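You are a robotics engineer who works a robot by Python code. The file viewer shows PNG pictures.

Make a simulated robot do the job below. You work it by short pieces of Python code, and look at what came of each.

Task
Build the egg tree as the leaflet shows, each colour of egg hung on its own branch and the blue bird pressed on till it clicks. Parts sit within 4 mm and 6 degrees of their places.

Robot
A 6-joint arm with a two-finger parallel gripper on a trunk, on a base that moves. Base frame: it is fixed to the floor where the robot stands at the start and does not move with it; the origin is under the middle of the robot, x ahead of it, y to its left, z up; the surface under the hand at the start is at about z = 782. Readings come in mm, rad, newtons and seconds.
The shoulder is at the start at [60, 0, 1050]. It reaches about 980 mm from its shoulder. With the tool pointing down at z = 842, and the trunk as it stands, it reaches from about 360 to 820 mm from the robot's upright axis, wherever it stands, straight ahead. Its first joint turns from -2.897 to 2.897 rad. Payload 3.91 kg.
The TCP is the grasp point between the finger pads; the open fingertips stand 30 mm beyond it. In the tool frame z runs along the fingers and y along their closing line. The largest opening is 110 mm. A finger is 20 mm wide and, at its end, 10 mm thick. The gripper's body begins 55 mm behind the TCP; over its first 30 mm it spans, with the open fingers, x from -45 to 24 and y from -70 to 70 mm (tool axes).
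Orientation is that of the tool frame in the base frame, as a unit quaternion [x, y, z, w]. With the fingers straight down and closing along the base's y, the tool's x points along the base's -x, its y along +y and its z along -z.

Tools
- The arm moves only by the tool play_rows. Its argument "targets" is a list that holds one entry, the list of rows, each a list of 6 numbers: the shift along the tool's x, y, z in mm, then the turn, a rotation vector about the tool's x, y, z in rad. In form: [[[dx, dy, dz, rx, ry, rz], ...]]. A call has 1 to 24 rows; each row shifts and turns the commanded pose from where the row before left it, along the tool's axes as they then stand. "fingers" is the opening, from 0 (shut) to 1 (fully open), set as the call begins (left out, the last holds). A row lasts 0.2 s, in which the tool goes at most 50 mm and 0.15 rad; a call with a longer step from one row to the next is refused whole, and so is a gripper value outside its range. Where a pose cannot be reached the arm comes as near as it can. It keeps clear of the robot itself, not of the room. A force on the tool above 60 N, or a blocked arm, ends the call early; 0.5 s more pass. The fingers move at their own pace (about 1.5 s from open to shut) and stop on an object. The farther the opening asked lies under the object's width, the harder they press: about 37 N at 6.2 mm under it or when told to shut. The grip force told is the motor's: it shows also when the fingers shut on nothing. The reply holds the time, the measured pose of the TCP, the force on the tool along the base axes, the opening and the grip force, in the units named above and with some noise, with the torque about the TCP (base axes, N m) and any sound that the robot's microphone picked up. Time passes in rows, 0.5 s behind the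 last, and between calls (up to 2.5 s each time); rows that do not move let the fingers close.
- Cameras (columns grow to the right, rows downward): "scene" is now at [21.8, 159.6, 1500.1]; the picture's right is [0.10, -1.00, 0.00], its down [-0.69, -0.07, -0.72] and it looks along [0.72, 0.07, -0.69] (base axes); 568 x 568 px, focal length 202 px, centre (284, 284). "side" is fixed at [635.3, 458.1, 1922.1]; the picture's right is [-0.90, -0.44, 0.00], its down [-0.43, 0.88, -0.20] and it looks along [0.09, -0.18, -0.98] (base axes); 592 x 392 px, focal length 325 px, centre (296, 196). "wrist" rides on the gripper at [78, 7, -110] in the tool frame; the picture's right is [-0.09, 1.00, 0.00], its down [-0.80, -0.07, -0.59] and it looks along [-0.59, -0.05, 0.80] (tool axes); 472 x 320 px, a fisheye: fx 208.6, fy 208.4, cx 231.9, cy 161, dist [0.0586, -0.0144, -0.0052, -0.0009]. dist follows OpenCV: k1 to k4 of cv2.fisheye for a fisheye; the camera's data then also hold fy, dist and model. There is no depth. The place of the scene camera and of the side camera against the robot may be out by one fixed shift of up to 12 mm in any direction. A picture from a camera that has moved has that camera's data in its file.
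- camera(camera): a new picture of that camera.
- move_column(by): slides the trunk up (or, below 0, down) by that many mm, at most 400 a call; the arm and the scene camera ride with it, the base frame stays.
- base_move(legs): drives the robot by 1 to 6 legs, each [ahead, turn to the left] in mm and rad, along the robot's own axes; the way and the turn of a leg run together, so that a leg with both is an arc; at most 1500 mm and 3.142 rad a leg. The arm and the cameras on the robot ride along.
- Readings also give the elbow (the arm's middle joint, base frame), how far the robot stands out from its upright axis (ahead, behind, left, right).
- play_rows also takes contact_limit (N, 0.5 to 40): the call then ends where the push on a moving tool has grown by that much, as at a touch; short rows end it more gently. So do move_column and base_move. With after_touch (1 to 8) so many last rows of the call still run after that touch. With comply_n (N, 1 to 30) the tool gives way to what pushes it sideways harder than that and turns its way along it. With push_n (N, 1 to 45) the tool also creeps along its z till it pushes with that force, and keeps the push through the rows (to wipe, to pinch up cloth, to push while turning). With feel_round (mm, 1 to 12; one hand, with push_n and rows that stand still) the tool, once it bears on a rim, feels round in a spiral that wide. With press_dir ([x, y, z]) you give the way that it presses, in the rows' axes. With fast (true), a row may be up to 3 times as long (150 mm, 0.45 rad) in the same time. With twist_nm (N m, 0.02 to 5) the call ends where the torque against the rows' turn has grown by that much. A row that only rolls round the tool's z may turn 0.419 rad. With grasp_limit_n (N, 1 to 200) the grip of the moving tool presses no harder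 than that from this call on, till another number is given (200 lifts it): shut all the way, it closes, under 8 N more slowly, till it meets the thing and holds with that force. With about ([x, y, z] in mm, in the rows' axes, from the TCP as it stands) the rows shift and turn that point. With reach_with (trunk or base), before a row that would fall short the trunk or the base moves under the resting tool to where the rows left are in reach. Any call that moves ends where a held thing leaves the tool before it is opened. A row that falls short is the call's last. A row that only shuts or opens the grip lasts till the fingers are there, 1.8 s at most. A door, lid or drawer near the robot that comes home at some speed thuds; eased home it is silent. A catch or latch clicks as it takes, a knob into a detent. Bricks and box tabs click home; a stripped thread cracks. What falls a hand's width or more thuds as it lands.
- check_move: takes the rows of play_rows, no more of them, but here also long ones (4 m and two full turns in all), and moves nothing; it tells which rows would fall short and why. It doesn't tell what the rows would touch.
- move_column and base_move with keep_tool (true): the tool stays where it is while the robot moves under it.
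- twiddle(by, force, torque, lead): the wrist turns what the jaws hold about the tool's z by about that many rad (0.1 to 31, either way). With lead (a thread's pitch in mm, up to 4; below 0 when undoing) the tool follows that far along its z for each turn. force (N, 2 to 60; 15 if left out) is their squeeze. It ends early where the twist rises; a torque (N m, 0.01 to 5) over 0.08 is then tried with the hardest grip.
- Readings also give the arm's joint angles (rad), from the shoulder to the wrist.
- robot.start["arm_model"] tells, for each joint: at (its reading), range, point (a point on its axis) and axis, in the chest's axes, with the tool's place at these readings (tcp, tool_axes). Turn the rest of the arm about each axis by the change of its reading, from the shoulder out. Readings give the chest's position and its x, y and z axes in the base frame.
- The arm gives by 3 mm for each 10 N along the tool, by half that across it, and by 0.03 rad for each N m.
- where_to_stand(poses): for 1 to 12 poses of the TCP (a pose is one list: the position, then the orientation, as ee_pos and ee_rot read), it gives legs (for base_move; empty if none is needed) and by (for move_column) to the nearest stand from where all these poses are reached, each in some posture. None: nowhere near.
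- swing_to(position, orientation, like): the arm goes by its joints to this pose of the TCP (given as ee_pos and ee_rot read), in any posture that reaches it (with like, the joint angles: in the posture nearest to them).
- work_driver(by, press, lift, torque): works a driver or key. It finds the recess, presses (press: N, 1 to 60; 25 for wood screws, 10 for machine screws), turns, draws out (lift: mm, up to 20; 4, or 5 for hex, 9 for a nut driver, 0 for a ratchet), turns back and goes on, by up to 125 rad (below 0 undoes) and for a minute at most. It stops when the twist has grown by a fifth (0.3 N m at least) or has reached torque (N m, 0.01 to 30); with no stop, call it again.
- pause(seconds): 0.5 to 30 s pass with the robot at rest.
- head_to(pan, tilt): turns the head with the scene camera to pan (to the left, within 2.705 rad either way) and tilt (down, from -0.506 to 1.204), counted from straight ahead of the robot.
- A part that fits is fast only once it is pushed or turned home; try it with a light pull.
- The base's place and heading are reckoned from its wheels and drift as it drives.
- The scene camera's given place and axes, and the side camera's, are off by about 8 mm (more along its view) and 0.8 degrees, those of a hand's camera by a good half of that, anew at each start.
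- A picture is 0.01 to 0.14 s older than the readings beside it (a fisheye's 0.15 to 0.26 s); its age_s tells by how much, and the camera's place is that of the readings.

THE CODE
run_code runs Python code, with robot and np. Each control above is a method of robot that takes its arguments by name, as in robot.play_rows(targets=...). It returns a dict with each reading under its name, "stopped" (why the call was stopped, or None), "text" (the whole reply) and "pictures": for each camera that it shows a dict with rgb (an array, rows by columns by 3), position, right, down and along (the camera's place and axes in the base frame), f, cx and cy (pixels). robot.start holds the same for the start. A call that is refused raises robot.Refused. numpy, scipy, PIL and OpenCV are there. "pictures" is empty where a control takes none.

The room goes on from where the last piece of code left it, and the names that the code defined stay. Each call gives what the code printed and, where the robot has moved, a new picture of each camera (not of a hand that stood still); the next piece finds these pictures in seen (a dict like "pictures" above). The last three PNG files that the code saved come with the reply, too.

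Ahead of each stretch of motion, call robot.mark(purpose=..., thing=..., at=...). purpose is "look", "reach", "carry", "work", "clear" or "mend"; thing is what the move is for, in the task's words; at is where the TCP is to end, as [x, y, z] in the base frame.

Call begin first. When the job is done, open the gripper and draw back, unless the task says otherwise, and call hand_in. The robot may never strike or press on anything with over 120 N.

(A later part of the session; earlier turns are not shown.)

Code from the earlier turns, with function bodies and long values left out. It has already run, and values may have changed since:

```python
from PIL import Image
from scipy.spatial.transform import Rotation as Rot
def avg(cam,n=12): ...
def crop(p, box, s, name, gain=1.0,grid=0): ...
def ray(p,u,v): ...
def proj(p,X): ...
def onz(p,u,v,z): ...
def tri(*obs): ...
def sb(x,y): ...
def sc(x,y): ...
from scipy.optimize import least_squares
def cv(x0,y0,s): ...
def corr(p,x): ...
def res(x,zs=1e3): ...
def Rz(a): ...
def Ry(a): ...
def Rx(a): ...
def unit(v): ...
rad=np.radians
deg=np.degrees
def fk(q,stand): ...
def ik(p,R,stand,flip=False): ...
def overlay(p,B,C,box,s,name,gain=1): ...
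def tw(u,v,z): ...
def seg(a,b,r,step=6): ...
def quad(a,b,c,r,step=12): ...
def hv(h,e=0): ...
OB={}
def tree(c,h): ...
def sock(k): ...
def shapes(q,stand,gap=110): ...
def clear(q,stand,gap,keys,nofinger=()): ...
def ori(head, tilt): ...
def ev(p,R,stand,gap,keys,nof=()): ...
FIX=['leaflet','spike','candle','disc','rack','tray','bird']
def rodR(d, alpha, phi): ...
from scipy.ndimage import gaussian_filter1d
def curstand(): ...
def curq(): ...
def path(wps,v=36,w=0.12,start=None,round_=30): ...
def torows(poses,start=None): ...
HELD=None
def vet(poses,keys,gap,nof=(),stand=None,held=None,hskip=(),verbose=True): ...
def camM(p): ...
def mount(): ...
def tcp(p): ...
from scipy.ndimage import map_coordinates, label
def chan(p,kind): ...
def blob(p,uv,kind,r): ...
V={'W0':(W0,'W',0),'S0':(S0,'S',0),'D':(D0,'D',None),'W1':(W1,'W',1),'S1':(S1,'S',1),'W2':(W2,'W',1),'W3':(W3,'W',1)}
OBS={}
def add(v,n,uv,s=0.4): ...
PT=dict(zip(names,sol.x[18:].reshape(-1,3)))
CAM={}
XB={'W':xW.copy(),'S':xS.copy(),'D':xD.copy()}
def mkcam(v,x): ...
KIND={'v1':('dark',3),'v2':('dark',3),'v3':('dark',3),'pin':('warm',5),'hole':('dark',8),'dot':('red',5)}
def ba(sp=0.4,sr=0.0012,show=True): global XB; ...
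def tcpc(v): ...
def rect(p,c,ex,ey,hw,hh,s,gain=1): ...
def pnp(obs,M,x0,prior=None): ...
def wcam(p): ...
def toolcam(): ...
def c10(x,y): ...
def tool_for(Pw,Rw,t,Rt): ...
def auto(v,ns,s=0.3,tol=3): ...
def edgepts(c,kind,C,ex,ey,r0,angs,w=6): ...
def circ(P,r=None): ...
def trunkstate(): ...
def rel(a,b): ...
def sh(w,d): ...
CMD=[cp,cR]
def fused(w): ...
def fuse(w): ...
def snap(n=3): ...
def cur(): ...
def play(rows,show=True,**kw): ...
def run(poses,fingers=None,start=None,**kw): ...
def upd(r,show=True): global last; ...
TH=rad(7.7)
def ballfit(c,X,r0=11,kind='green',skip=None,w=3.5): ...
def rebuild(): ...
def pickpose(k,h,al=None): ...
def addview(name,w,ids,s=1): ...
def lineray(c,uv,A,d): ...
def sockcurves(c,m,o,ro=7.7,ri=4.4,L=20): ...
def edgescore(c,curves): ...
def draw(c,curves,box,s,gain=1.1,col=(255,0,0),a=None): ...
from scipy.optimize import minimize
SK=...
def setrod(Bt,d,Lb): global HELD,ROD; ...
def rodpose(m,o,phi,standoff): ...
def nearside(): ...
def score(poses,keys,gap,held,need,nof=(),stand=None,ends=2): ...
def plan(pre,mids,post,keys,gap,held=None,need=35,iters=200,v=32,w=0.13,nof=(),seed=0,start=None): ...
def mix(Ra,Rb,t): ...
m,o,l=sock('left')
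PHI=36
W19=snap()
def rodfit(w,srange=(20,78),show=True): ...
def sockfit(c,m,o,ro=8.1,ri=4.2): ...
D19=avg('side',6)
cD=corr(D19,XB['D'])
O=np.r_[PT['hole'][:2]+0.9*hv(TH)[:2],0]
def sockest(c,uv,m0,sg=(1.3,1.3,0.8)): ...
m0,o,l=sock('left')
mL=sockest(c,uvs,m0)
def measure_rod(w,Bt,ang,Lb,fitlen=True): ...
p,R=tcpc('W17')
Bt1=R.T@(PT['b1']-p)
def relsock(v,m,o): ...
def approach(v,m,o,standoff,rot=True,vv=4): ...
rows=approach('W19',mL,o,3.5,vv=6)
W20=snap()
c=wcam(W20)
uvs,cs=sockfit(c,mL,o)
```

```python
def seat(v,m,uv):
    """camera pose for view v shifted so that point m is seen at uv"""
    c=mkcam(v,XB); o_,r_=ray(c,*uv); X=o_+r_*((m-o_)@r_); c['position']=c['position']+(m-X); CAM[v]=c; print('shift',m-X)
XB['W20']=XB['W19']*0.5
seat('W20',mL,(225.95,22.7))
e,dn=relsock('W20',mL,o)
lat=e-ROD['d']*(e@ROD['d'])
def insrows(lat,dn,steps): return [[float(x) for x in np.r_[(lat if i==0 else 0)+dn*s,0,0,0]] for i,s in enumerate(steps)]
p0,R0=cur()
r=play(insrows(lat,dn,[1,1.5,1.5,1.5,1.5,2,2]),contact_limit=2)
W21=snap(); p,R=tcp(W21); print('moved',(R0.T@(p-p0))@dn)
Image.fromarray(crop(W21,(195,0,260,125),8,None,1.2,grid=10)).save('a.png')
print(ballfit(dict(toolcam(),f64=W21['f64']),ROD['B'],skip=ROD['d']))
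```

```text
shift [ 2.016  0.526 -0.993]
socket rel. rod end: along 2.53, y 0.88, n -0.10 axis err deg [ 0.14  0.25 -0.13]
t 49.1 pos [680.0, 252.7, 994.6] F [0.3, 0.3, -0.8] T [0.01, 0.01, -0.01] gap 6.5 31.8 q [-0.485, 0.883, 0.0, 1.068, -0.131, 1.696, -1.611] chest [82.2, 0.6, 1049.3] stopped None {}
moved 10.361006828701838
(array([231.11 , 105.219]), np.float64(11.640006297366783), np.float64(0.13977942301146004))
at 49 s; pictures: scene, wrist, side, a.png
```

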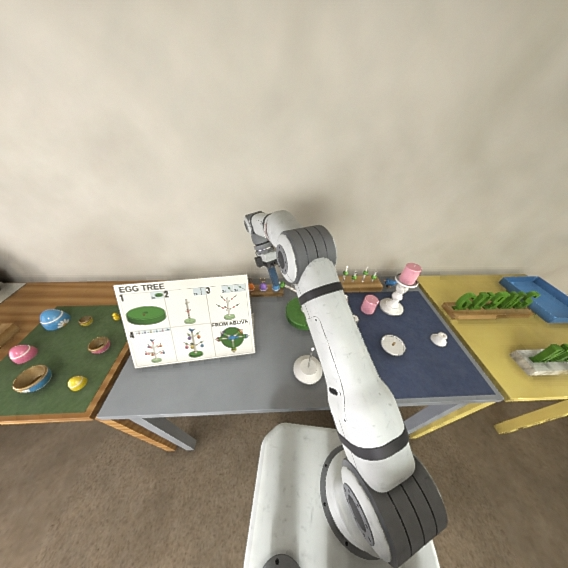

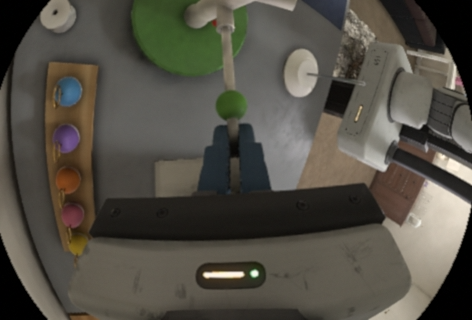

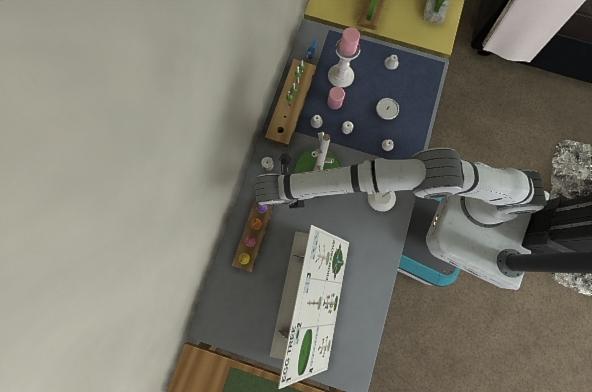

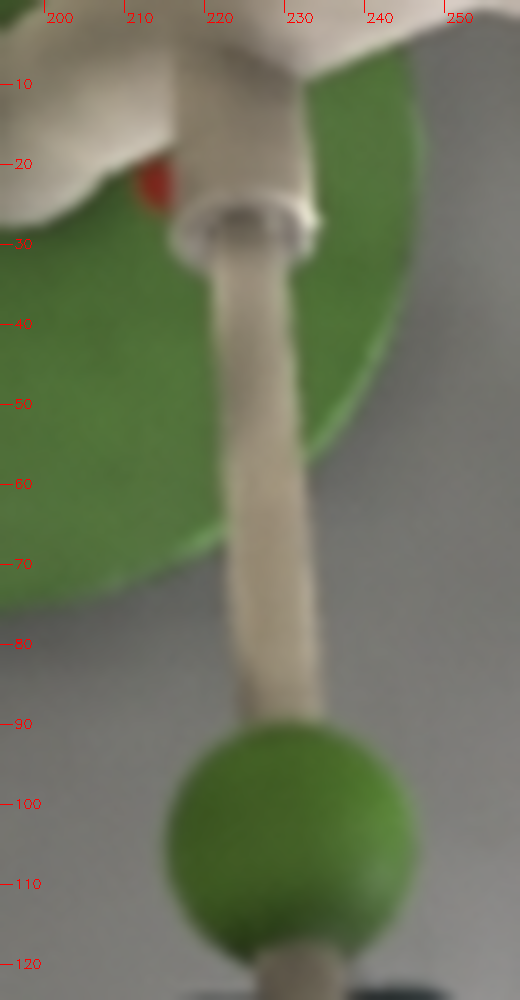

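```python
robot.mark(purpose='work',thing='long branch for the left socket',at=[float(v) for v in rodpose(mL,o,PHI,-26)[0]])
r=play(insrows(np.array([0,-0.5,0]),dn,[2,2,2,2]+[1.5]*10),contact_limit=2)
W22=snap(); p,R=tcp(W22); print('depth',(R0.T@(p-p0))@dn-2.5)
D22=avg('side',3)
Image.fromarray(np.hstack([crop(W22,(195,0,260,125),6,None,1.2,grid=10),crop(D19,(292,125,342,200),10,None,1.4),crop(D22,(292,125,342,200),10,None,1.4)])).save('a.png')
print(ballfit(dict(toolcam(),f64=W22['f64']),ROD['B'],skip=ROD['d']))
```

```text
t 52.0 pos [680.6, 238.7, 984.9] F [-0.1, 0.2, 0.6] T [-0.04, -0.04, 0.0] gap 6.5 32.4 q [-0.468, 0.88, 0.0, 1.103, -0.141, 1.665, -1.621] chest [81.9, 0.6, 1049.3] stopped stopped in row 12: the force on the tool changed by as much as was asked; the commanded pose now lies on the row's line, as far along as the tool got {'stopped in row 12': "the force on the tool changed by as much as was asked; the commanded pose now lies on the row's line, as far along as the tool got"}
depth 24.752288522860844
(array([231.255, 105.288]), np.float64(11.660245677539711), np.float64(0.1374782245582486))
at 52 s; pictures: scene, wrist, side, a.png
```

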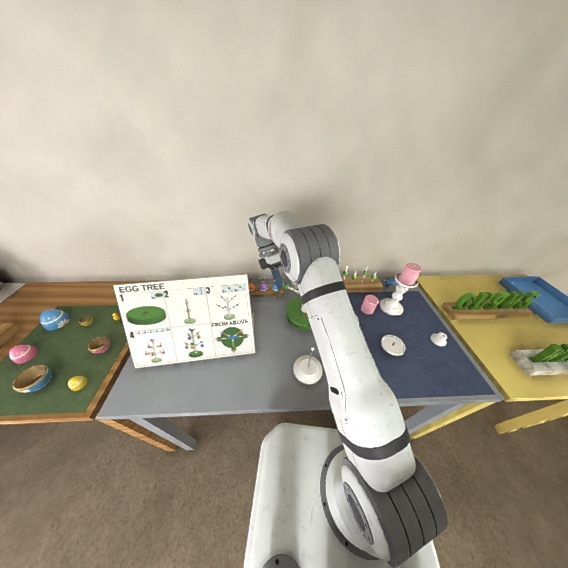

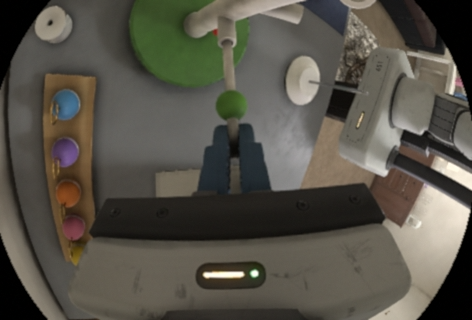

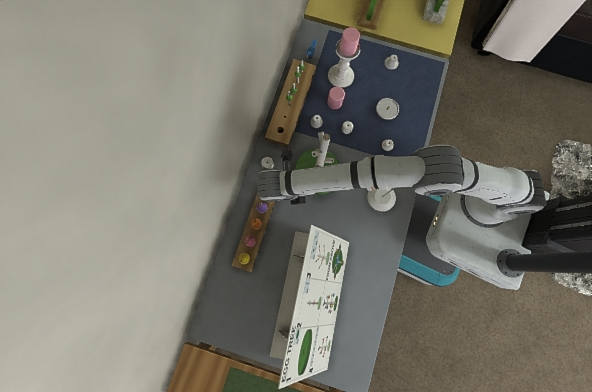

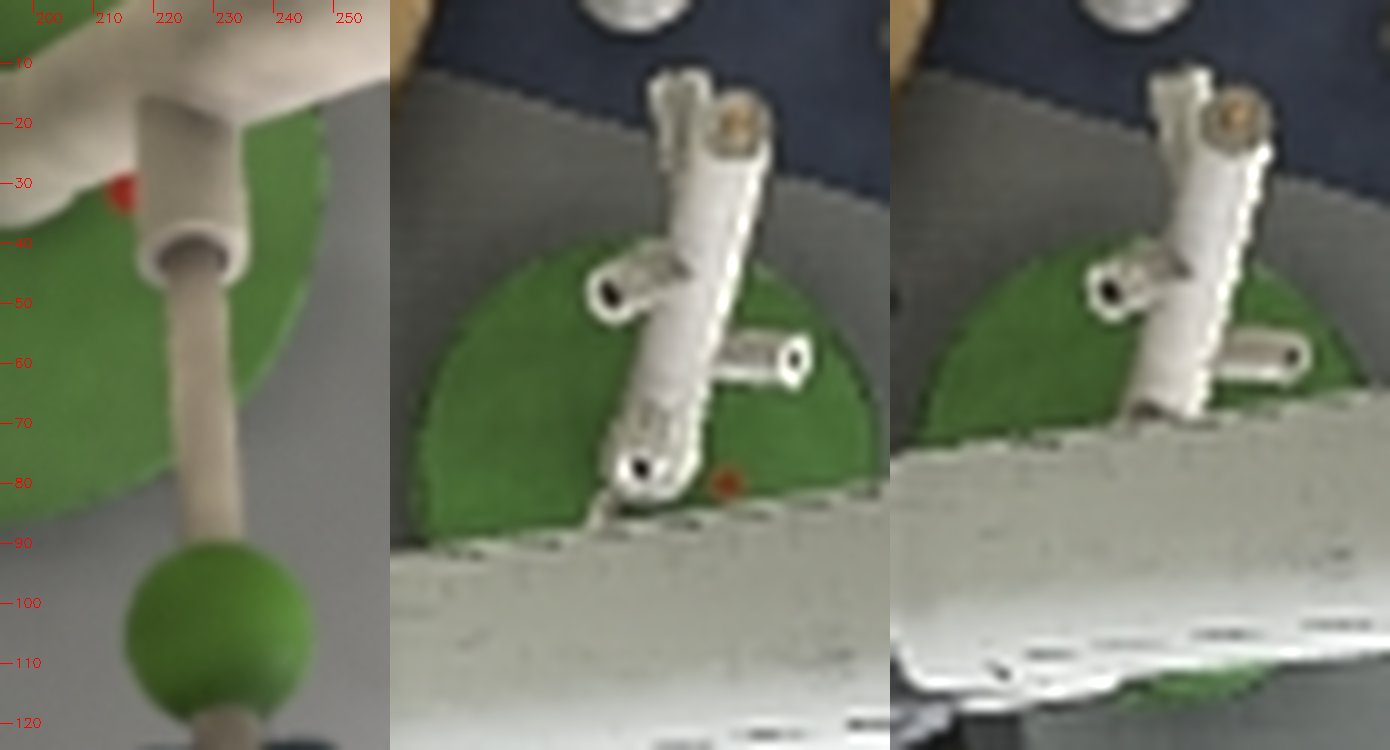

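```python
def release_path(o,back=32,up=8):
    p,R=CMD; return (p+o*back*0.6-R[:,2]*back*0.6+[0,0,up],R.copy())
pg,Rb=pickpose(3,8); pre=(pg-45*Rb[:,2]+[0,0,15],Rb)
keys=FIX+['trunk','b2','b4','b5','Bleft']
a=release_path(o); R=a[1]
pa=plan([a],[([745,260,1115],mix(R,Rb,.25)),([865,20,1100],mix(R,Rb,.8))],[pre],keys,24,need=33)
pa=[(CMD[0].copy(),CMD[1].copy())]+pa
vet(pa,keys,24);
```

```text
plan score 179.7 199
0 [681. 239. 984.] [-0.47  0.88  1.1  -0.14  1.67 -1.62] 0.0 0.34 (5.2, 'Bleft/fr') None
1 [683. 248. 998.] [-0.48  0.89  1.05 -0.14  1.71 -1.62] 0.05 0.3 (3.8, 'Bleft/fr') None
2 [ 693.  258. 1023.] [-0.47  0.89  0.96 -0.11  1.76 -1.59] 0.09 0.25 (24.0, 'Bleft/fr') None
3 [ 709.  265. 1049.] [-0.46  0.9   0.86 -0.08  1.79 -1.55] 0.1 0.22 (52.0, 'Bleft/fl') None
4 [ 729.  268. 1073.] [-0.44  0.91  0.76 -0.03  1.8  -1.49] 0.1 0.21 (76.7, 'wall/w5') None
5 [ 747.  267. 1094.] [-0.41  0.91  0.68  0.01  1.79 -1.43] 0.08 0.22 (72.0, 'wall/w5') None
6 [ 762.  256. 1106.] [-0.37  0.89  0.69  0.05  1.73 -1.37] 0.06 0.28 (71.6, 'wall/body') None
7 [ 773.  235. 1108.] [-0.33  0.84  0.77  0.09  1.63 -1.31] 0.1 0.38 (66.3, 'wall/rail') None
8 [ 783.  210. 1107.] [-0.28  0.79  0.87  0.13  1.52 -1.27] 0.11 0.48 (60.8, 'wall/rail') None
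9 [ 792.  185. 1106.] [-0.23  0.74  0.95  0.17  1.42 -1.23] 0.1 0.59 (46.7, 'trunk/rail') None
10 [ 802.  160. 1104.] [-0.18  0.71  1.03  0.21  1.32 -1.19] 0.1 0.68 (35.5, 'trunk/rail') None
11 [ 812.  135. 1103.] [-0.13  0.68  1.09  0.25  1.23 -1.15] 0.09 0.78 (32.5, 'trunk/rail') None
12 [ 822.  110. 1102.] [-0.08  0.66  1.14  0.3   1.14 -1.12] 0.09 0.87 (38.7, 'trunk/rail') None
13 [ 831.   85. 1101.] [-0.03  0.64  1.19  0.35  1.05 -1.09] 0.09 0.95 (48.1, 'wall/rail') None
14 [ 841.   59. 1099.] [ 0.01  0.63  1.23  0.4   0.97 -1.06] 0.09 1.04 (49.2, 'wall/rail') None
15 [ 850.   35. 1095.] [ 0.05  0.62  1.27  0.45  0.88 -1.05] 0.09 1.13 (52.0, 'wall/rail') None
16 [ 855.   12. 1082.] [ 0.08  0.62  1.32  0.51  0.79 -1.06] 0.09 1.21 (56.8, 'wall/rail') None
17 [ 857.   -9. 1061.] [ 0.11  0.63  1.38  0.57  0.71 -1.09] 0.08 1.19 (63.1, 'wall/rail') None
18 [ 858.  -30. 1037.] [ 0.14  0.65  1.42  0.65  0.63 -1.15] 0.08 1.14 (66.8, 'wall/fr') None
19 [ 859.  -51. 1012.] [ 0.17  0.67  1.46  0.74  0.56 -1.22] 0.1 1.1 (68.8, 'wall/fr') None
20 [860. -72. 988.] [ 0.2   0.7   1.5   0.86  0.49 -1.32] 0.12 1.07 (57.2, 'b2/fr') None
21 [861. -92. 964.] [ 0.23  0.73  1.52  1.01  0.44 -1.44] 0.14 1.05 (40.6, 'b2/fl') None
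22 [ 863. -113.  940.] [ 0.26  0.77  1.53  1.17  0.4  -1.58] 0.17 1.03 (29.6, 'b2/fl') None
23 [ 863. -123.  928.] [ 0.27  0.79  1.54  1.27  0.39 -1.65] 0.09 1.03 (23.2, 'candle/body') None
at 52 s; pictures: none, as the robot has not moved
```

```python
print(tri((CAM['S0'],406,255),(CAM['D'],351,34),(CAM['W2'],26,128)),tri((CAM['S0'],400,268.5),(CAM['D'],348,48)),tri((CAM['S0'],386.5,293.5),(CAM['D'],340.7,75)))
OB['candle']=np.vstack([seg([776,-277,790],[776,-277,1000],34),[[776+36*np.cos(t),-277+36*np.sin(t),z,10] for t in np.linspace(0,6.28,20) for z in(790,945)],[[776+24*np.cos(t),-277+24*np.sin(t),1012,7] for t in np.linspace(0,6.28,16)],seg([751,-165,790],[751,-165,835],34),[[779,-54,805,26],[666,-82,800,25],[868,175,805,26]]])
for k in (3,5,4,2):
    for al in (25,32,44):
        print(k,al,[(h,)+ev(*pickpose(k,h,al),curstand(),24,FIX+['trunk']+['b%d'%j for j in (2,3,4,5) if j!=k]) for h in (10,0,-10,-20,-30,-45)])
```

```text
(array([ 779.744, -277.302, 1013.937]), [0.4, 2.1, 2.2]) (array([ 777.298, -280.257,  944.381]), [0.4, 0.4]) (array([ 777.688, -277.26 ,  786.627]), [0.2, 0.2])
3 25 [(10, 15.6, 'b2/fl', 0.65), (0, 16.4, 'b2/fl', 0.58), (-10, 15.7, 'b2/fl', 0.54), (-20, 14.0, 'b2/fl', 0.54), (-30, 11.9, 'b2/fl2', 0.57), (-45, 6.0, 'b2/fl2', 0.67)]
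3 32 [(10, 15.6, 'b2/fl', 0.51), (0, 16.4, 'b2/fl', 0.41), (-10, 15.7, 'b2/fl', 0.34), (-20, 13.9, 'b2/fl', 0.34), (-30, 11.9, 'b2/fl2', 0.39), (-45, 4.1, 'b2/fl2', 0.54)]
3 44 [(10, 10.6, 'candle/cam', 0.4), (0, 15.5, 'candle/cam', 0.24), (-10, 15.7, 'b2/fl', 0.09), (-20, 13.6, 'b2/fl', 0.06), (-30, 9.4, 'b2/fl2', 0.21), (-45, 4.1, 'b2/fl2', 0.44)]
5 25 [(10, -23.3, 'candle/cam', 0.81), (0, -8.4, 'candle/cam', 0.73), (-10, 15.1, 'candle/w5', 0.67), (-20, 13.8, 'b4/fl', 0.64), (-30, 11.8, 'b4/fl2', 0.65), (-45, 5.9, 'b4/fl2', 0.72)]
5 32 [(10, -25.2, 'candle/w5', 0.67), (0, -16.7, 'candle/w5', 0.55), (-10, -2.6, 'candle/w5', 0.47), (-20, 6.0, 'candle/body', 0.42), (-30, 10.1, 'candle/body', 0.44), (-45, 4.0, 'b4/fl2', 0.55)]
5 44 [(10, -50.2, 'candle/w5', 0.54), (0, -27.7, 'candle/fl6', 0.37), (-10, -8.7, 'candle/body', 0.22), (-20, -7.6, 'candle/body', 0.08), (-30, 5.0, 'candle/body', 0.13), (-45, 4.0, 'b4/fl2', 0.36)]
4 25 [(10, 20.4, 'candle/cam', 0.77), (0, 24.2, 'b5/fr', 0.69), (-10, 24.3, 'b3/fl', 0.65), (-20, 24.5, 'b5/fr', 0.63), (-30, 19.8, 'wall/rail', 0.65), (-45, 6.9, 'wall/rail', 0.73)]
4 32 [(10, 14.2, 'candle/cam', 0.62), (0, 24.0, 'b5/fr', 0.52), (-10, 24.6, 'b5/fr', 0.44), (-20, 24.7, 'b5/fr', 0.42), (-30, 24.4, 'b5/fr', 0.45), (-45, 14.3, 'wall/rail', 0.58)]
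4 44 [(10, 2.3, 'candle/w5', 0.48), (0, 17.8, 'candle/body', 0.32), (-10, 21.8, 'candle/body', 0.17), (-20, 24.7, 'b5/fr', 0.07), (-30, 25.2, 'b5/fr', 0.18), (-45, 24.5, 'b2/rail', 0.42)]
2 25 [(10, 23.9, 'b3/fr', 0.64), (0, 24.4, 'b3/fr', 0.58), (-10, 25.0, 'b3/fr', 0.55), (-20, 24.6, 'b3/fr', 0.56), (-30, 20.1, 'wall/rail', 0.61), (-45, 7.2, 'wall/rail', 0.72)]
2 32 [(10, 24.1, 'b3/fr', 0.48), (0, 24.2, 'b3/fr', 0.4), (-10, 24.8, 'b3/fr', 0.35), (-20, 24.9, 'b3/fr', 0.37), (-30, 24.5, 'b3/fr', 0.44), (-45, 14.6, 'wall/rail', 0.6)]
2 44 [(10, 25.0, 'b3/fr', 0.35), (0, 24.1, 'b3/fr', 0.19), (-10, 24.3, 'b3/fr', 0.04), (-20, 24.9, 'b3/fr', 0.12), (-30, 25.4, 'b3/fr', 0.27), (-45, 19.3, 'trunk/fore', 0.51)]
at 52 s; pictures: none, as the robot has not moved
```

```python
def brief(pa,keys,gap,held=None,skip=2):
    o=vet(pa,keys,gap,held=held,verbose=False)
    print('n',len(pa),'max dq',max(x[3] for x in o),'min lim',min(x[4] for x in o),'clear',sorted([x[5] for x in o[skip:]])[:3],'held',sorted([x[6] for x in o[skip:-2]])[:2] if held is not None else None); return o
AL=30; pg,Rb=pickpose(3,-6); pre=(pg-40*Rb[:,2]+[0,0,10],Rb)
keys=FIX+['trunk','b2','b4','b5','Bleft']
a=release_path(o); R=a[1]
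pa=plan([a],[([755,265,1110],mix(R,Rb,.25)),([865,20,1100],mix(R,Rb,.8))],[pre],keys,24,need=36)
pa=[(CMD[0].copy(),CMD[1].copy())]+pa
ov=brief(pa,keys,24,skip=3)
assert min(x[5][0] for x in ov[3:])>20 and max(x[3] for x in ov)<0.35
robot.mark(purpose='clear',thing='long branch in the left socket',at=[float(v) for v in a[0]])
r=run(pa[:3],fingers=0.22,start=CMD)
W23=snap()
robot.mark(purpose='reach',thing='short branch for the upper left socket',at=[float(v) for v in pg])
r=run(pa[3:],start=CMD)
W24=snap(); addview('W24',W24,[2,3,4,5])
crop(W23,(130,0,330,140),6,'a.png',1.2,grid=10)
```

```text
plan score 226.2 199
n 27 max dq 0.11 min lim 0.26 clear [(23.2, 'b2/fl'), (26.9, 'b2/fl'), (36.3, 'trunk/rail')] held None
t 53.8 pos [693.4, 262.1, 1026.7] F [-0.4, 0.0, -0.8] T [-0.03, 0.0, -0.03] gap 24.5 0.1 q [-0.492, 0.881, 0.0, 0.969, -0.141, 1.752, -1.611] chest [83.9, 1.0, 1050.6] stopped None {}
t 59.0 pos [874.5, -110.3, 928.3] F [-0.3, 0.0, -0.3] T [0.01, -0.02, 0.02] gap 24.5 0.0 q [0.18, 0.824, 0.0, 1.375, 0.257, 0.445, -0.415] chest [83.6, 0.9, 1050.7] stopped None {}
at 59 s; pictures: scene, wrist, side, a.png
```

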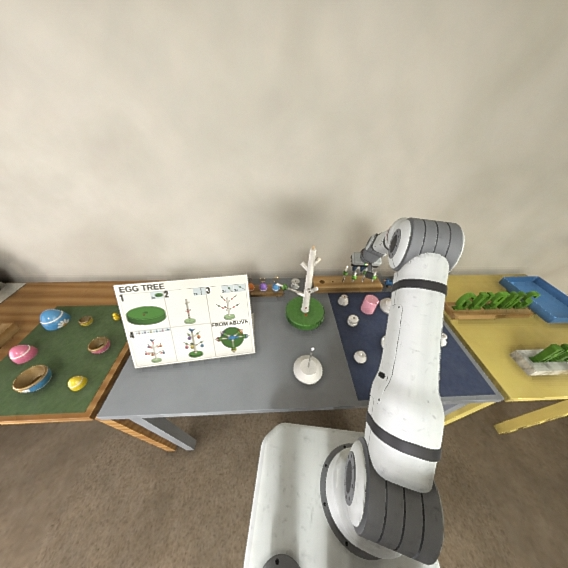

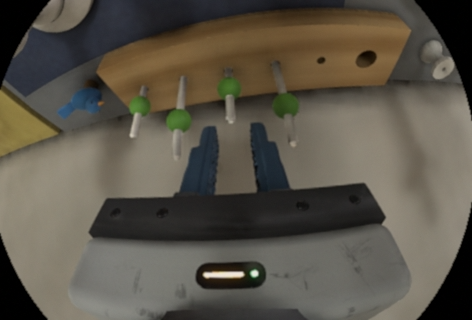

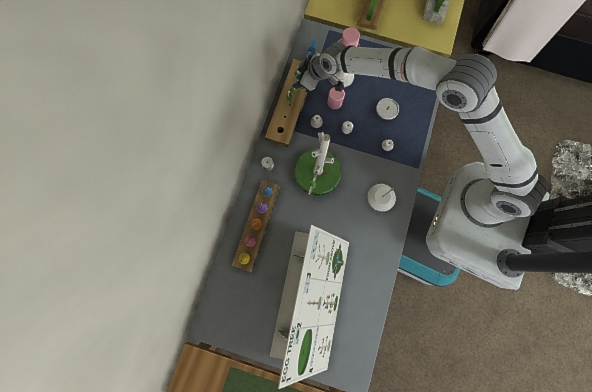

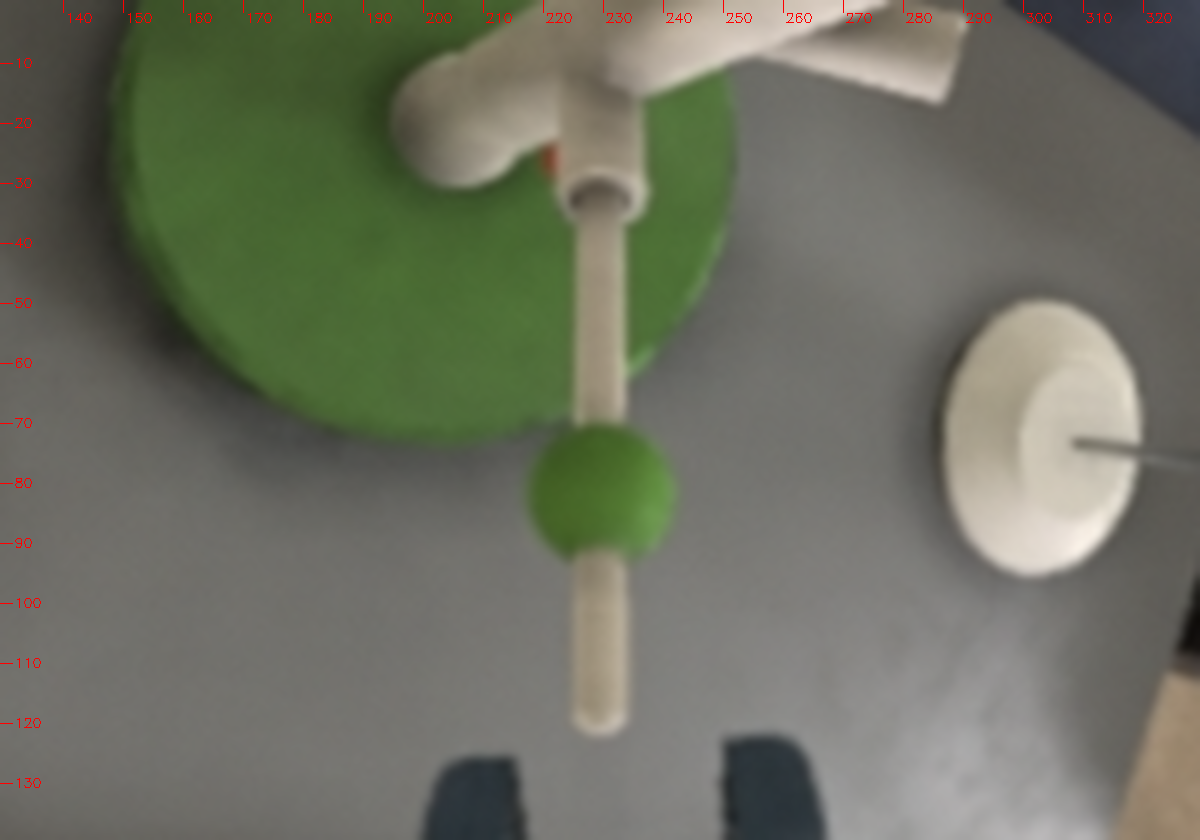

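```python
def locview(v,sp=1.0,sr=0.0012):
    ob=[(PT[n],)+OBS[n][v] for n in OBS if v in OBS[n] and n in PT]
    def f(x):
        c=mkcam(v,dict(XB,**{v:x})); return np.concatenate([(proj(c,P)-uv)/s for P,uv,s in ob]+[x[:3]/sp,x[3:]/sr])
    s=least_squares(f,np.zeros(6),x_scale='jac'); XB[v]=s.x; CAM[v]=mkcam(v,XB); print(v,'corr',s.x[:3],s.x[3:]*1e3,'cost',round(s.cost,1))
locview('W24'); p,R=tcpc('W24'); print('vs cmd',p-CMD[0])
err=(p-CMD[0])*0.5
r=run(path([(pg-err,Rb)],v=14,start=CMD),start=CMD)
W25=snap(); addview('W25',W25,[2,3,4,5]); locview('W25'); p,R=tcpc('W25'); print('ball in tool',R.T@(PT['b3']-p),p-pg)
```

```text
W24 corr [0.066 0.11  1.148] [-0.331  0.429 -1.189] cost 3.3
vs cmd [ 0.36   1.962 -0.148]
t 60.5 pos [896.7, -110.2, 882.5] F [-0.4, 0.7, 0.3] T [-0.02, 0.01, 0.02] gap 24.5 0.0 q [0.175, 0.937, 0.0, 1.286, 0.262, 0.422, -0.419] chest [83.6, 0.9, 1050.6] stopped None {}
W25 corr [ 0.03  -0.812  0.663] [ 0.    -0.062 -0.355] cost 1.5
ball in tool [14.951 -1.696 41.563] [ 1.237  1.337 -1.079]
at 61 s; pictures: scene, wrist, side
```

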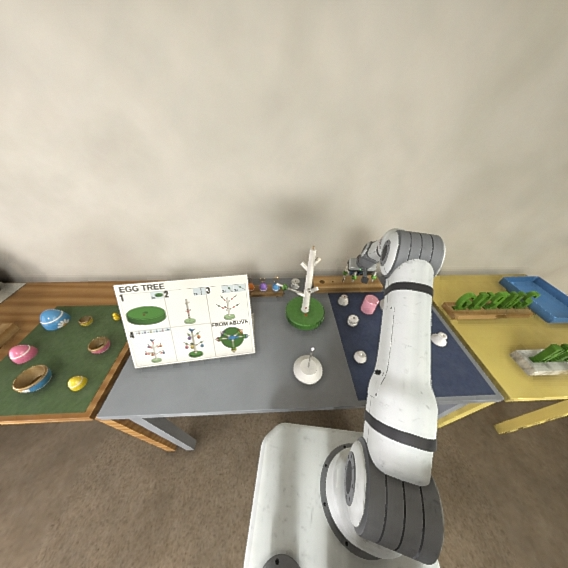

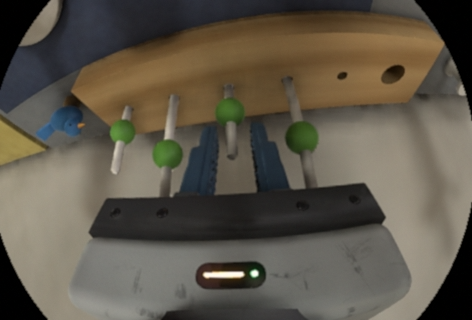

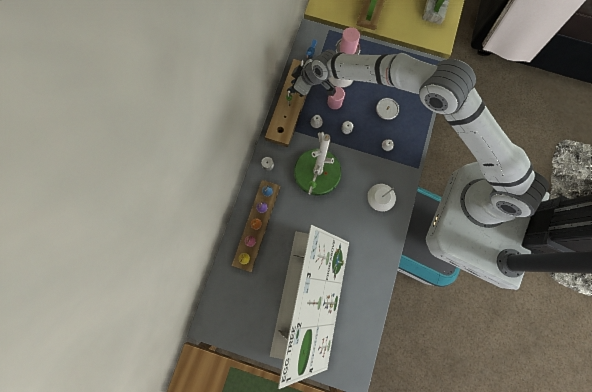

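```python
r=play([[0,-1.8,-0.5,0,0,0],[0]*6,[0]*6,[0]*6],fingers=0.0)
W26=snap(); addview('W26',W26,[2,4,5]); locview('W26')
assert 5<r['finger_gap']<8.5
robot.mark(purpose='carry',thing='short branch for the upper left socket',at=[725,205,1102])
p,R=cur()
r=run([(p+[0,0,5*i],R) for i in range(1,9)],contact_limit=6)
W27=snap(); print(tcp(W27)[0]-tcp(W26)[0]); addview('W27',W27,[2,4,5]); locview('W27')
p,R=tcpc('W26'); Bt3=R.T@(PT['b3']-p); an3=deg(np.arctan2(-R[2,0],-R[2,2])); print(Bt3,an3)
print(ballfit(dict(toolcam(),f64=W26['f64']),Bt3,skip=R[2]),proj(toolcam(),Bt3))
measure_rod(W27,Bt3,an3,55)
Image.fromarray(np.hstack([crop(w,(195,30,275,170),5.5,None,1.2,grid=10) for w in (W25,W26,W27)])).save('a.png')
m,o,l=sock('ul')
for ph in range(-90,31,15):
    print(ph,[ev(*rodpose(m,o,ph,s),curstand(),24,FIX+['trunk','Bleft']) for s in (-26,25)],ik(*rodpose(m,o,ph,0),curstand()))
```

```text
t 61.7 pos [896.5, -113.7, 886.1] F [1.1, -0.2, 1.1] T [-0.03, -0.01, -0.01] gap 6.8 19.9 q [0.178, 0.935, 0.0, 1.285, 0.264, 0.426, -0.422] chest [83.5, 0.9, 1050.7] stopped None {'mean force': [0.04, 0.3, 0.13]}
W26 corr [ 0.645 -0.458  1.301] [-0.044  0.179 -0.547] cost 2.0
t 63.9 pos [896.9, -113.5, 924.6] F [0.0, 1.1, 0.0] T [-0.01, 0.03, -0.01] gap 6.8 19.2 q [0.178, 0.881, 0.0, 1.274, 0.232, 0.49, -0.389] chest [83.8, 0.8, 1050.6] stopped None {}
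[ 0.616 -0.15  39.239]
W27 corr [-0.075 -1.154  0.382] [ 0.253 -0.121  0.077] cost 1.2
[16.009 -0.105 43.488] 29.76723244623001
(array([232.005, 109.608]), np.float64(11.393816703077807), np.float64(0.29236729752559093)) [231.616 109.739]
slid 0.33 ball r 11.41 0.28 n ok 14 y fit [0.001 0.029] len 54.9
{'B': array([16.167,  0.178, 43.783]), 'd': array([0.496, 0.001, 0.868]), 'E': array([43.424,  0.218, 91.439]), 'L': np.float64(54.9)}
-90 [(39.7, 'trunk/fl', 1.76), (75.3, 'leaflet/cam', 1.89)] [-0.625  0.89   0.96  -0.933  1.824  0.811]
-75 [(39.7, 'trunk/fl', 1.67), (88.9, 'trunk/fr', 1.81)] [-0.609  0.834  1.002 -0.84   1.738  0.584]
-60 [(39.7, 'trunk/fl', 1.61), (90.0, 'trunk/fl', 1.76)] [-0.584  0.798  1.01  -0.734  1.683  0.335]
-45 [(39.8, 'trunk/fl', 1.59), (90.0, 'trunk/fl', 1.75)] [-0.553  0.784  0.984 -0.618  1.668  0.072]
-30 [(39.8, 'trunk/fl', 1.62), (88.1, 'wall/rail', 1.79)] [-0.517  0.796  0.923 -0.501  1.699 -0.197]
-15 [(39.8, 'trunk/fl', 1.69), (75.2, 'wall/rail', 1.89)] [-0.481  0.836  0.824 -0.39   1.779 -0.463]
0 [(39.8, 'trunk/fr', 1.8), (-98, 'lim', 0)] [-0.447  0.911  0.675 -0.296  1.91  -0.72 ]
15 [(39.8, 'trunk/fr', 1.96), (-99, 'reach', 0)] [-0.418  1.048  0.414 -0.227  2.119 -0.972]
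30 [(-98, 'lim', 0), (-99, 'reach', 0)] None
at 64 s; pictures: scene, wrist, side, a.png
```

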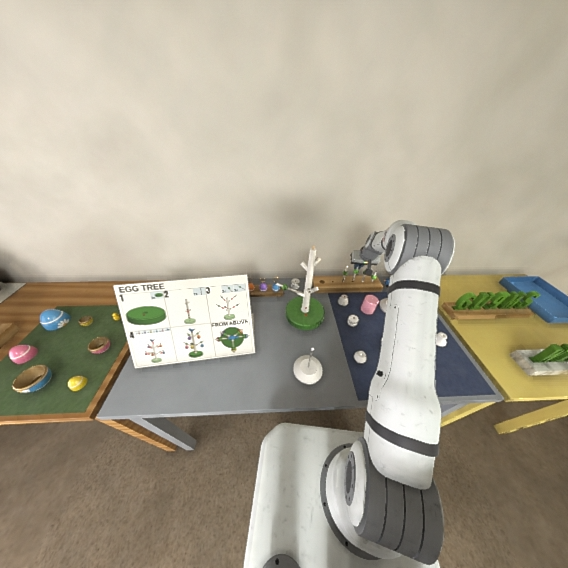

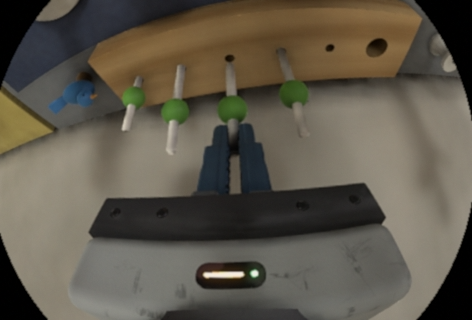

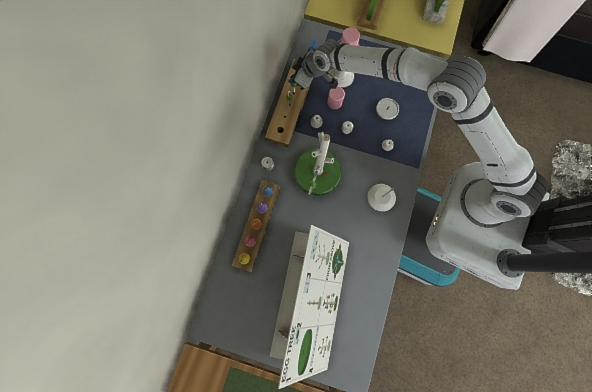

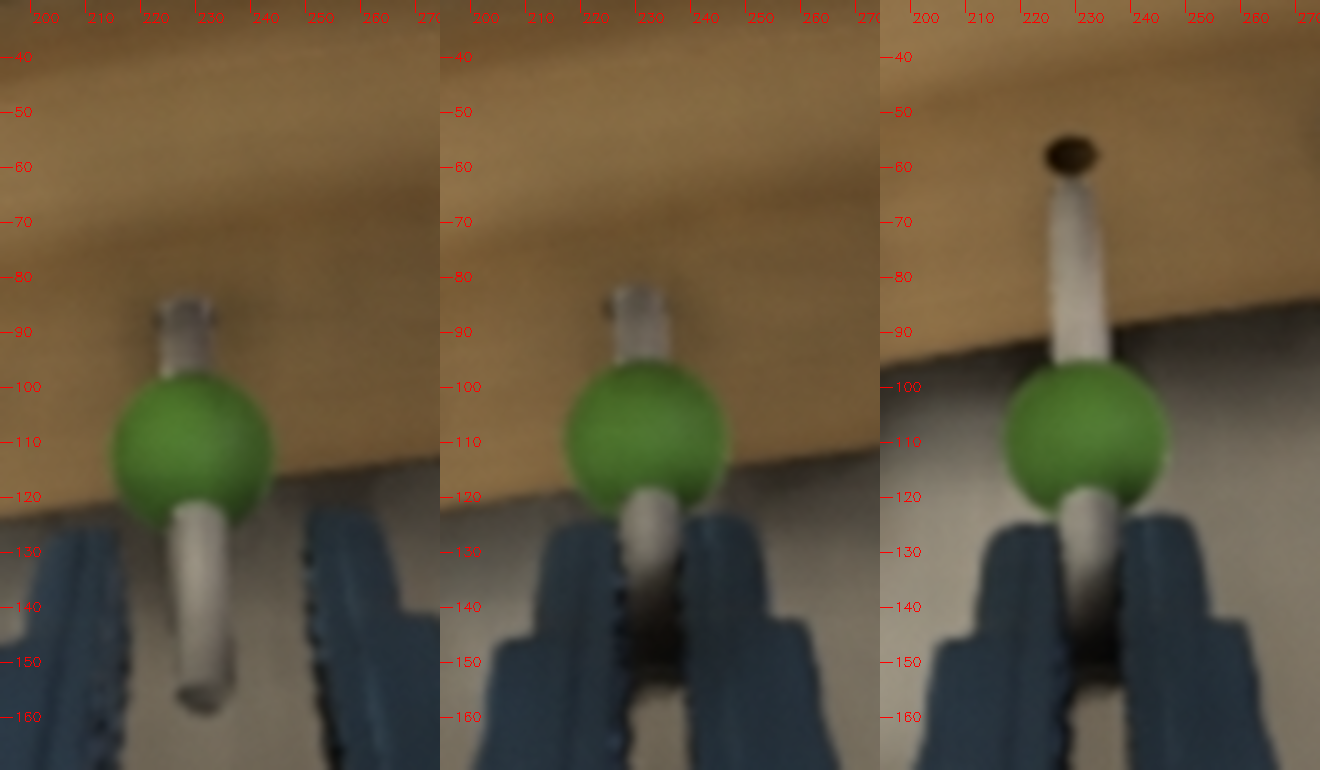

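```python
PHI=-45; tgt=rodpose(m,o,PHI,16); R=CMD[1]
keys=FIX+['trunk','b2','b4','b5','Bleft']
pa=plan([(CMD[0]+[-3,0,45],R.copy())],[([860,-20,1130],mix(R,tgt[1],.35)),([810,190,1200],mix(R,tgt[1],.85))],[tgt],keys,8,HELD,need=38)
ov=brief(pa,keys,8,HELD,skip=3); print([x[6] for x in ov[-4:]])
assert min(x[5][0] for x in ov[3:])>25 and max(x[3] for x in ov)<0.35 and min(x[4] for x in ov)>0.05 and len(ov)==len(pa) and min(x[6][0] for x in ov[3:-2])>18
robot.mark(purpose='carry',thing='short branch for the upper left socket',at=[float(v) for v in rodpose(m,o,PHI,-25)[0]])
r=run(pa,start=CMD)
W28=snap(); V['W28']=(W28,'W',1); c=wcam(W28)
Image.fromarray(np.hstack([draw(c,sockcurves(c,m,o,8.1,4.3),(195,20,260,90),10,1.2),crop(W28,(195,20,260,90),10,None,1.2)])).save('a.png')
print({n:proj(c,PT[n]).round(0) for n in ('dot','gob','v1','v2','v3','pin','spb','spt','matNL')})
```

```text
plan score 228.9 199
n 20 max dq 0.19 min lim 0.29 clear [(39.0, 'trunk/cam'), (43.9, 'trunk/cam'), (50.6, 'trunk/cam')] held [(42.6, 'b2'), (56.2, 'b2')]
[(75.7, 'trunk'), (59.3, 'trunk'), (22.6, 'trunk'), (6.4, 'trunk')]
t 68.3 pos [745.8, 240.5, 1122.3] F [0.4, 0.0, 0.8] T [0.0, -0.02, 0.0] gap 6.8 19.7 q [-0.562, 0.82, 0.0, 0.885, -0.616, 1.719, 0.042] chest [83.6, 0.9, 1050.6] stopped None {}
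{'dot': array([301.,  37.]), 'gob': array([273., 135.]), 'v1': array([254., -56.]), 'v2': array([226.,   4.]), 'v3': array([215.,  50.]), 'pin': array([208., -43.]), 'spb': array([345., -51.]), 'spt': array([326., -88.]), 'matNL': array([295., -87.])}
at 68 s; pictures: scene, wrist, side, a.png
```

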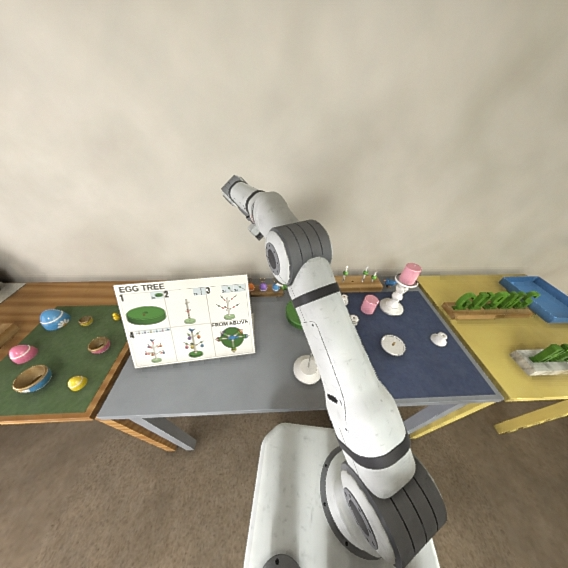

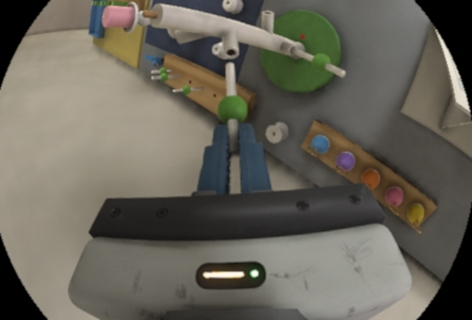

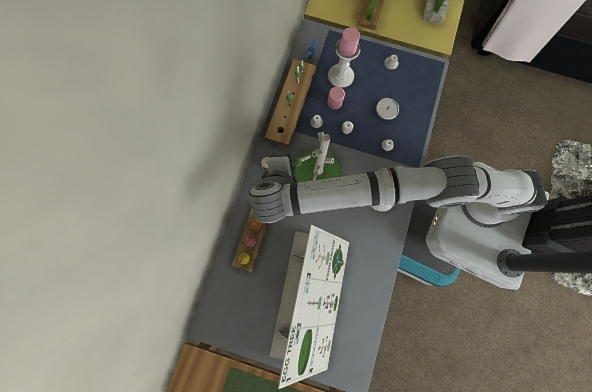

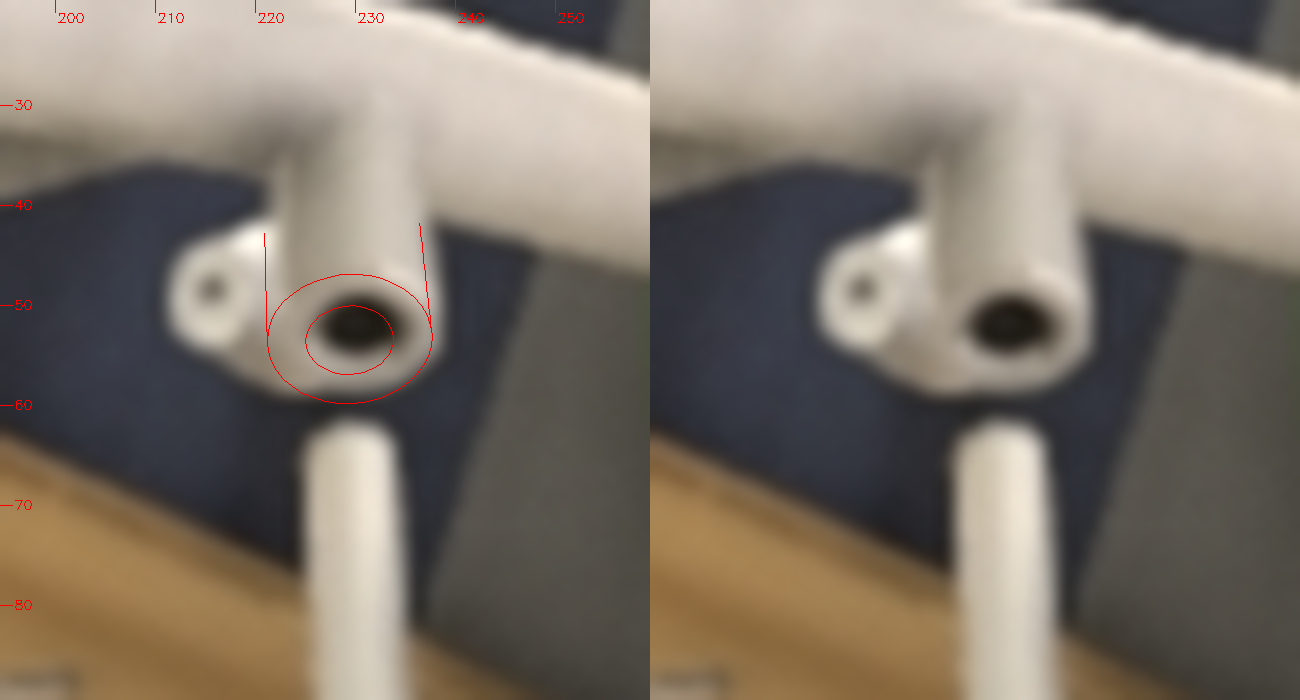

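```python
KIND['v3']=('dark',2.5); KIND['v2']=('dark',2.5); KIND['gob']=('dark',3); KIND['dot']=('red',4.5)
auto('W28',['dot','gob','v3','v2']); locview('W28'); c=CAM['W28']
measure_rod(W28,Bt3,an3,55)
uvs,cs=sockfit(c,m,o); mU=sockest(c,uvs,m); print(mU-m)
cs+=sockcurves(c,O+[0,0,1121],np.array([0,0,1.]),9.7,3.3,60)+sockcurves(c,O+[0,0,1133],np.array([0,0,1.]),3.3,2,12)
for k in ('ur','front','left','right'): m_,o_,_=sock(k); cs+=sockcurves(c,m_,o_,8.1,4.3)
Image.fromarray(draw(c,cs,(130,0,350,100),6,1.1)).save('a.png')
relsock('W28',mU,o)
```

```text
W28 dot [300.7  37.5] [ 1.29 -1.27] 
W28 gob [272.7 134.7] [ 0.77 -1.31] 
W28 v3 [214.6  50. ] [ 1.17 -1.58] 
W28 v2 [226.5   3.7] [ 1.11 -1.52] 
W28 corr [-1.559  1.897  1.111] [-1.815 -0.81  -1.063] cost 7.0
slid 0.23 ball r 11.52 0.38 n ok 11 y fit [-0.004  0.024] len 54.5
{'B': array([16.113,  0.31 , 43.696]), 'd': array([ 0.496, -0.004,  0.868]), 'E': array([43.17 ,  0.068, 91.004]), 'L': np.float64(54.5)}
sock blob [230.711  52.031] edge [230.94   51.882] radii [7.697 3.867]
[1.121 0.051 0.092]
socket rel. rod end: along 18.15, y 2.34, n 0.83 axis err deg [-0.14  0.42  0.08]
at 68 s; pictures: a.png
```

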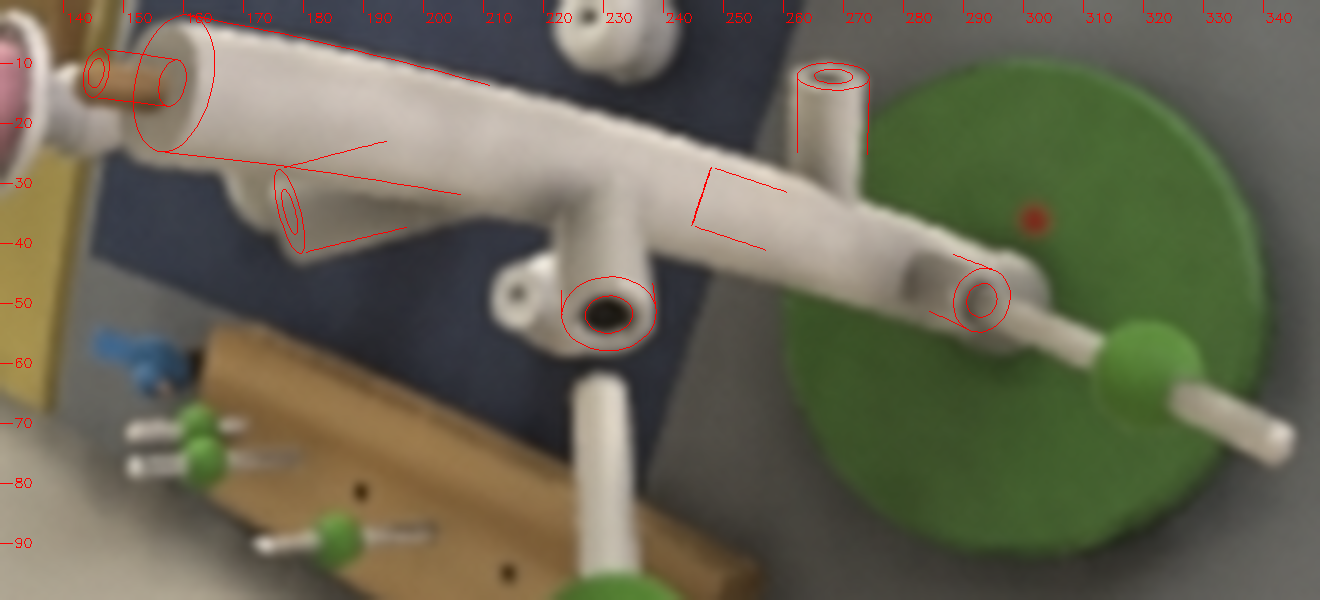

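```python
c28=cv(130,0,6)
add('W28','b2',c28(337,537),.4); add('W28','b4',c28(203,461),.4); add('W28','b5',c28(197,425),.4); add('W28','h1',c28(508,574),.4)
setrod(ROD['B'],ROD['d'],54.8)
for sp,sr in ((1,.0012),(1,.003),(1,.006),(2,.006)):
    locview('W28',sp,sr); c=CAM['W28']; mU=sockest(c,uvs,m); print(mU-m,'top',proj(c,O+[0,0,1121])); relsock('W28',mU,o)
crop(W28,(135,0,185,45),20,'a.png',1.1,grid=5)
D28=avg('side',6); cD=corr(D28,XB['D']); cs=[]
for k in SK: m_,o_,_=sock(k); cs+=sockcurves(cD,m_,o_,8.1,4.3)
cs+=sockcurves(cD,O+[0,0,1121],np.array([0,0,1.]),9.7,3.5,100)
Image.fromarray(np.hstack([draw(cD,cs,(302,125,342,180),16,1.4),crop(cD,(302,125,342,180),16,None,1.4)])).save('b.png')
b=blob(cD,proj(cD,m),'dark',2.6); print(onz(cD,*b,m[2])-m, onz(cD,*blob(D19,proj(cD,m),'dark',2.6),m[2])-m)
```

```text
W28 corr [-1.568  2.464  0.677] [-2.712 -0.434 -2.3  ] cost 16.2
[1.574 0.2   0.095] top [158.49   12.775]
socket rel. rod end: along 18.38, y 2.34, n 0.44 axis err deg [-0.2   0.47  0.11]
W28 corr [-0.626  0.946  0.046] [-6.178 -1.252 -5.006] cost 7.8
[ 0.569  0.264 -0.017] top [157.842  13.859]
socket rel. rod end: along 18.10, y 2.34, n 0.64 axis err deg [-0.35  0.66  0.2 ]
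W28 corr [-0.228  0.323 -0.209] [-7.595 -1.686 -5.978] cost 4.5
[ 0.153  0.297 -0.067] top [157.559  14.318]
socket rel. rod end: along 17.98, y 2.33, n 0.73 axis err deg [-0.41  0.74  0.24]
W28 corr [-0.666  0.753 -0.314] [-6.955 -0.859 -5.799] cost 4.3
[0.438 0.139 0.004] top [158.014  14.06 ]
socket rel. rod end: along 18.30, y 2.33, n 0.50 axis err deg [-0.38  0.7   0.22]
[ 0.065 -0.178  0.   ] [ 0.587 -0.569  0.   ]
at 68 s; pictures: a.png, b.png
```

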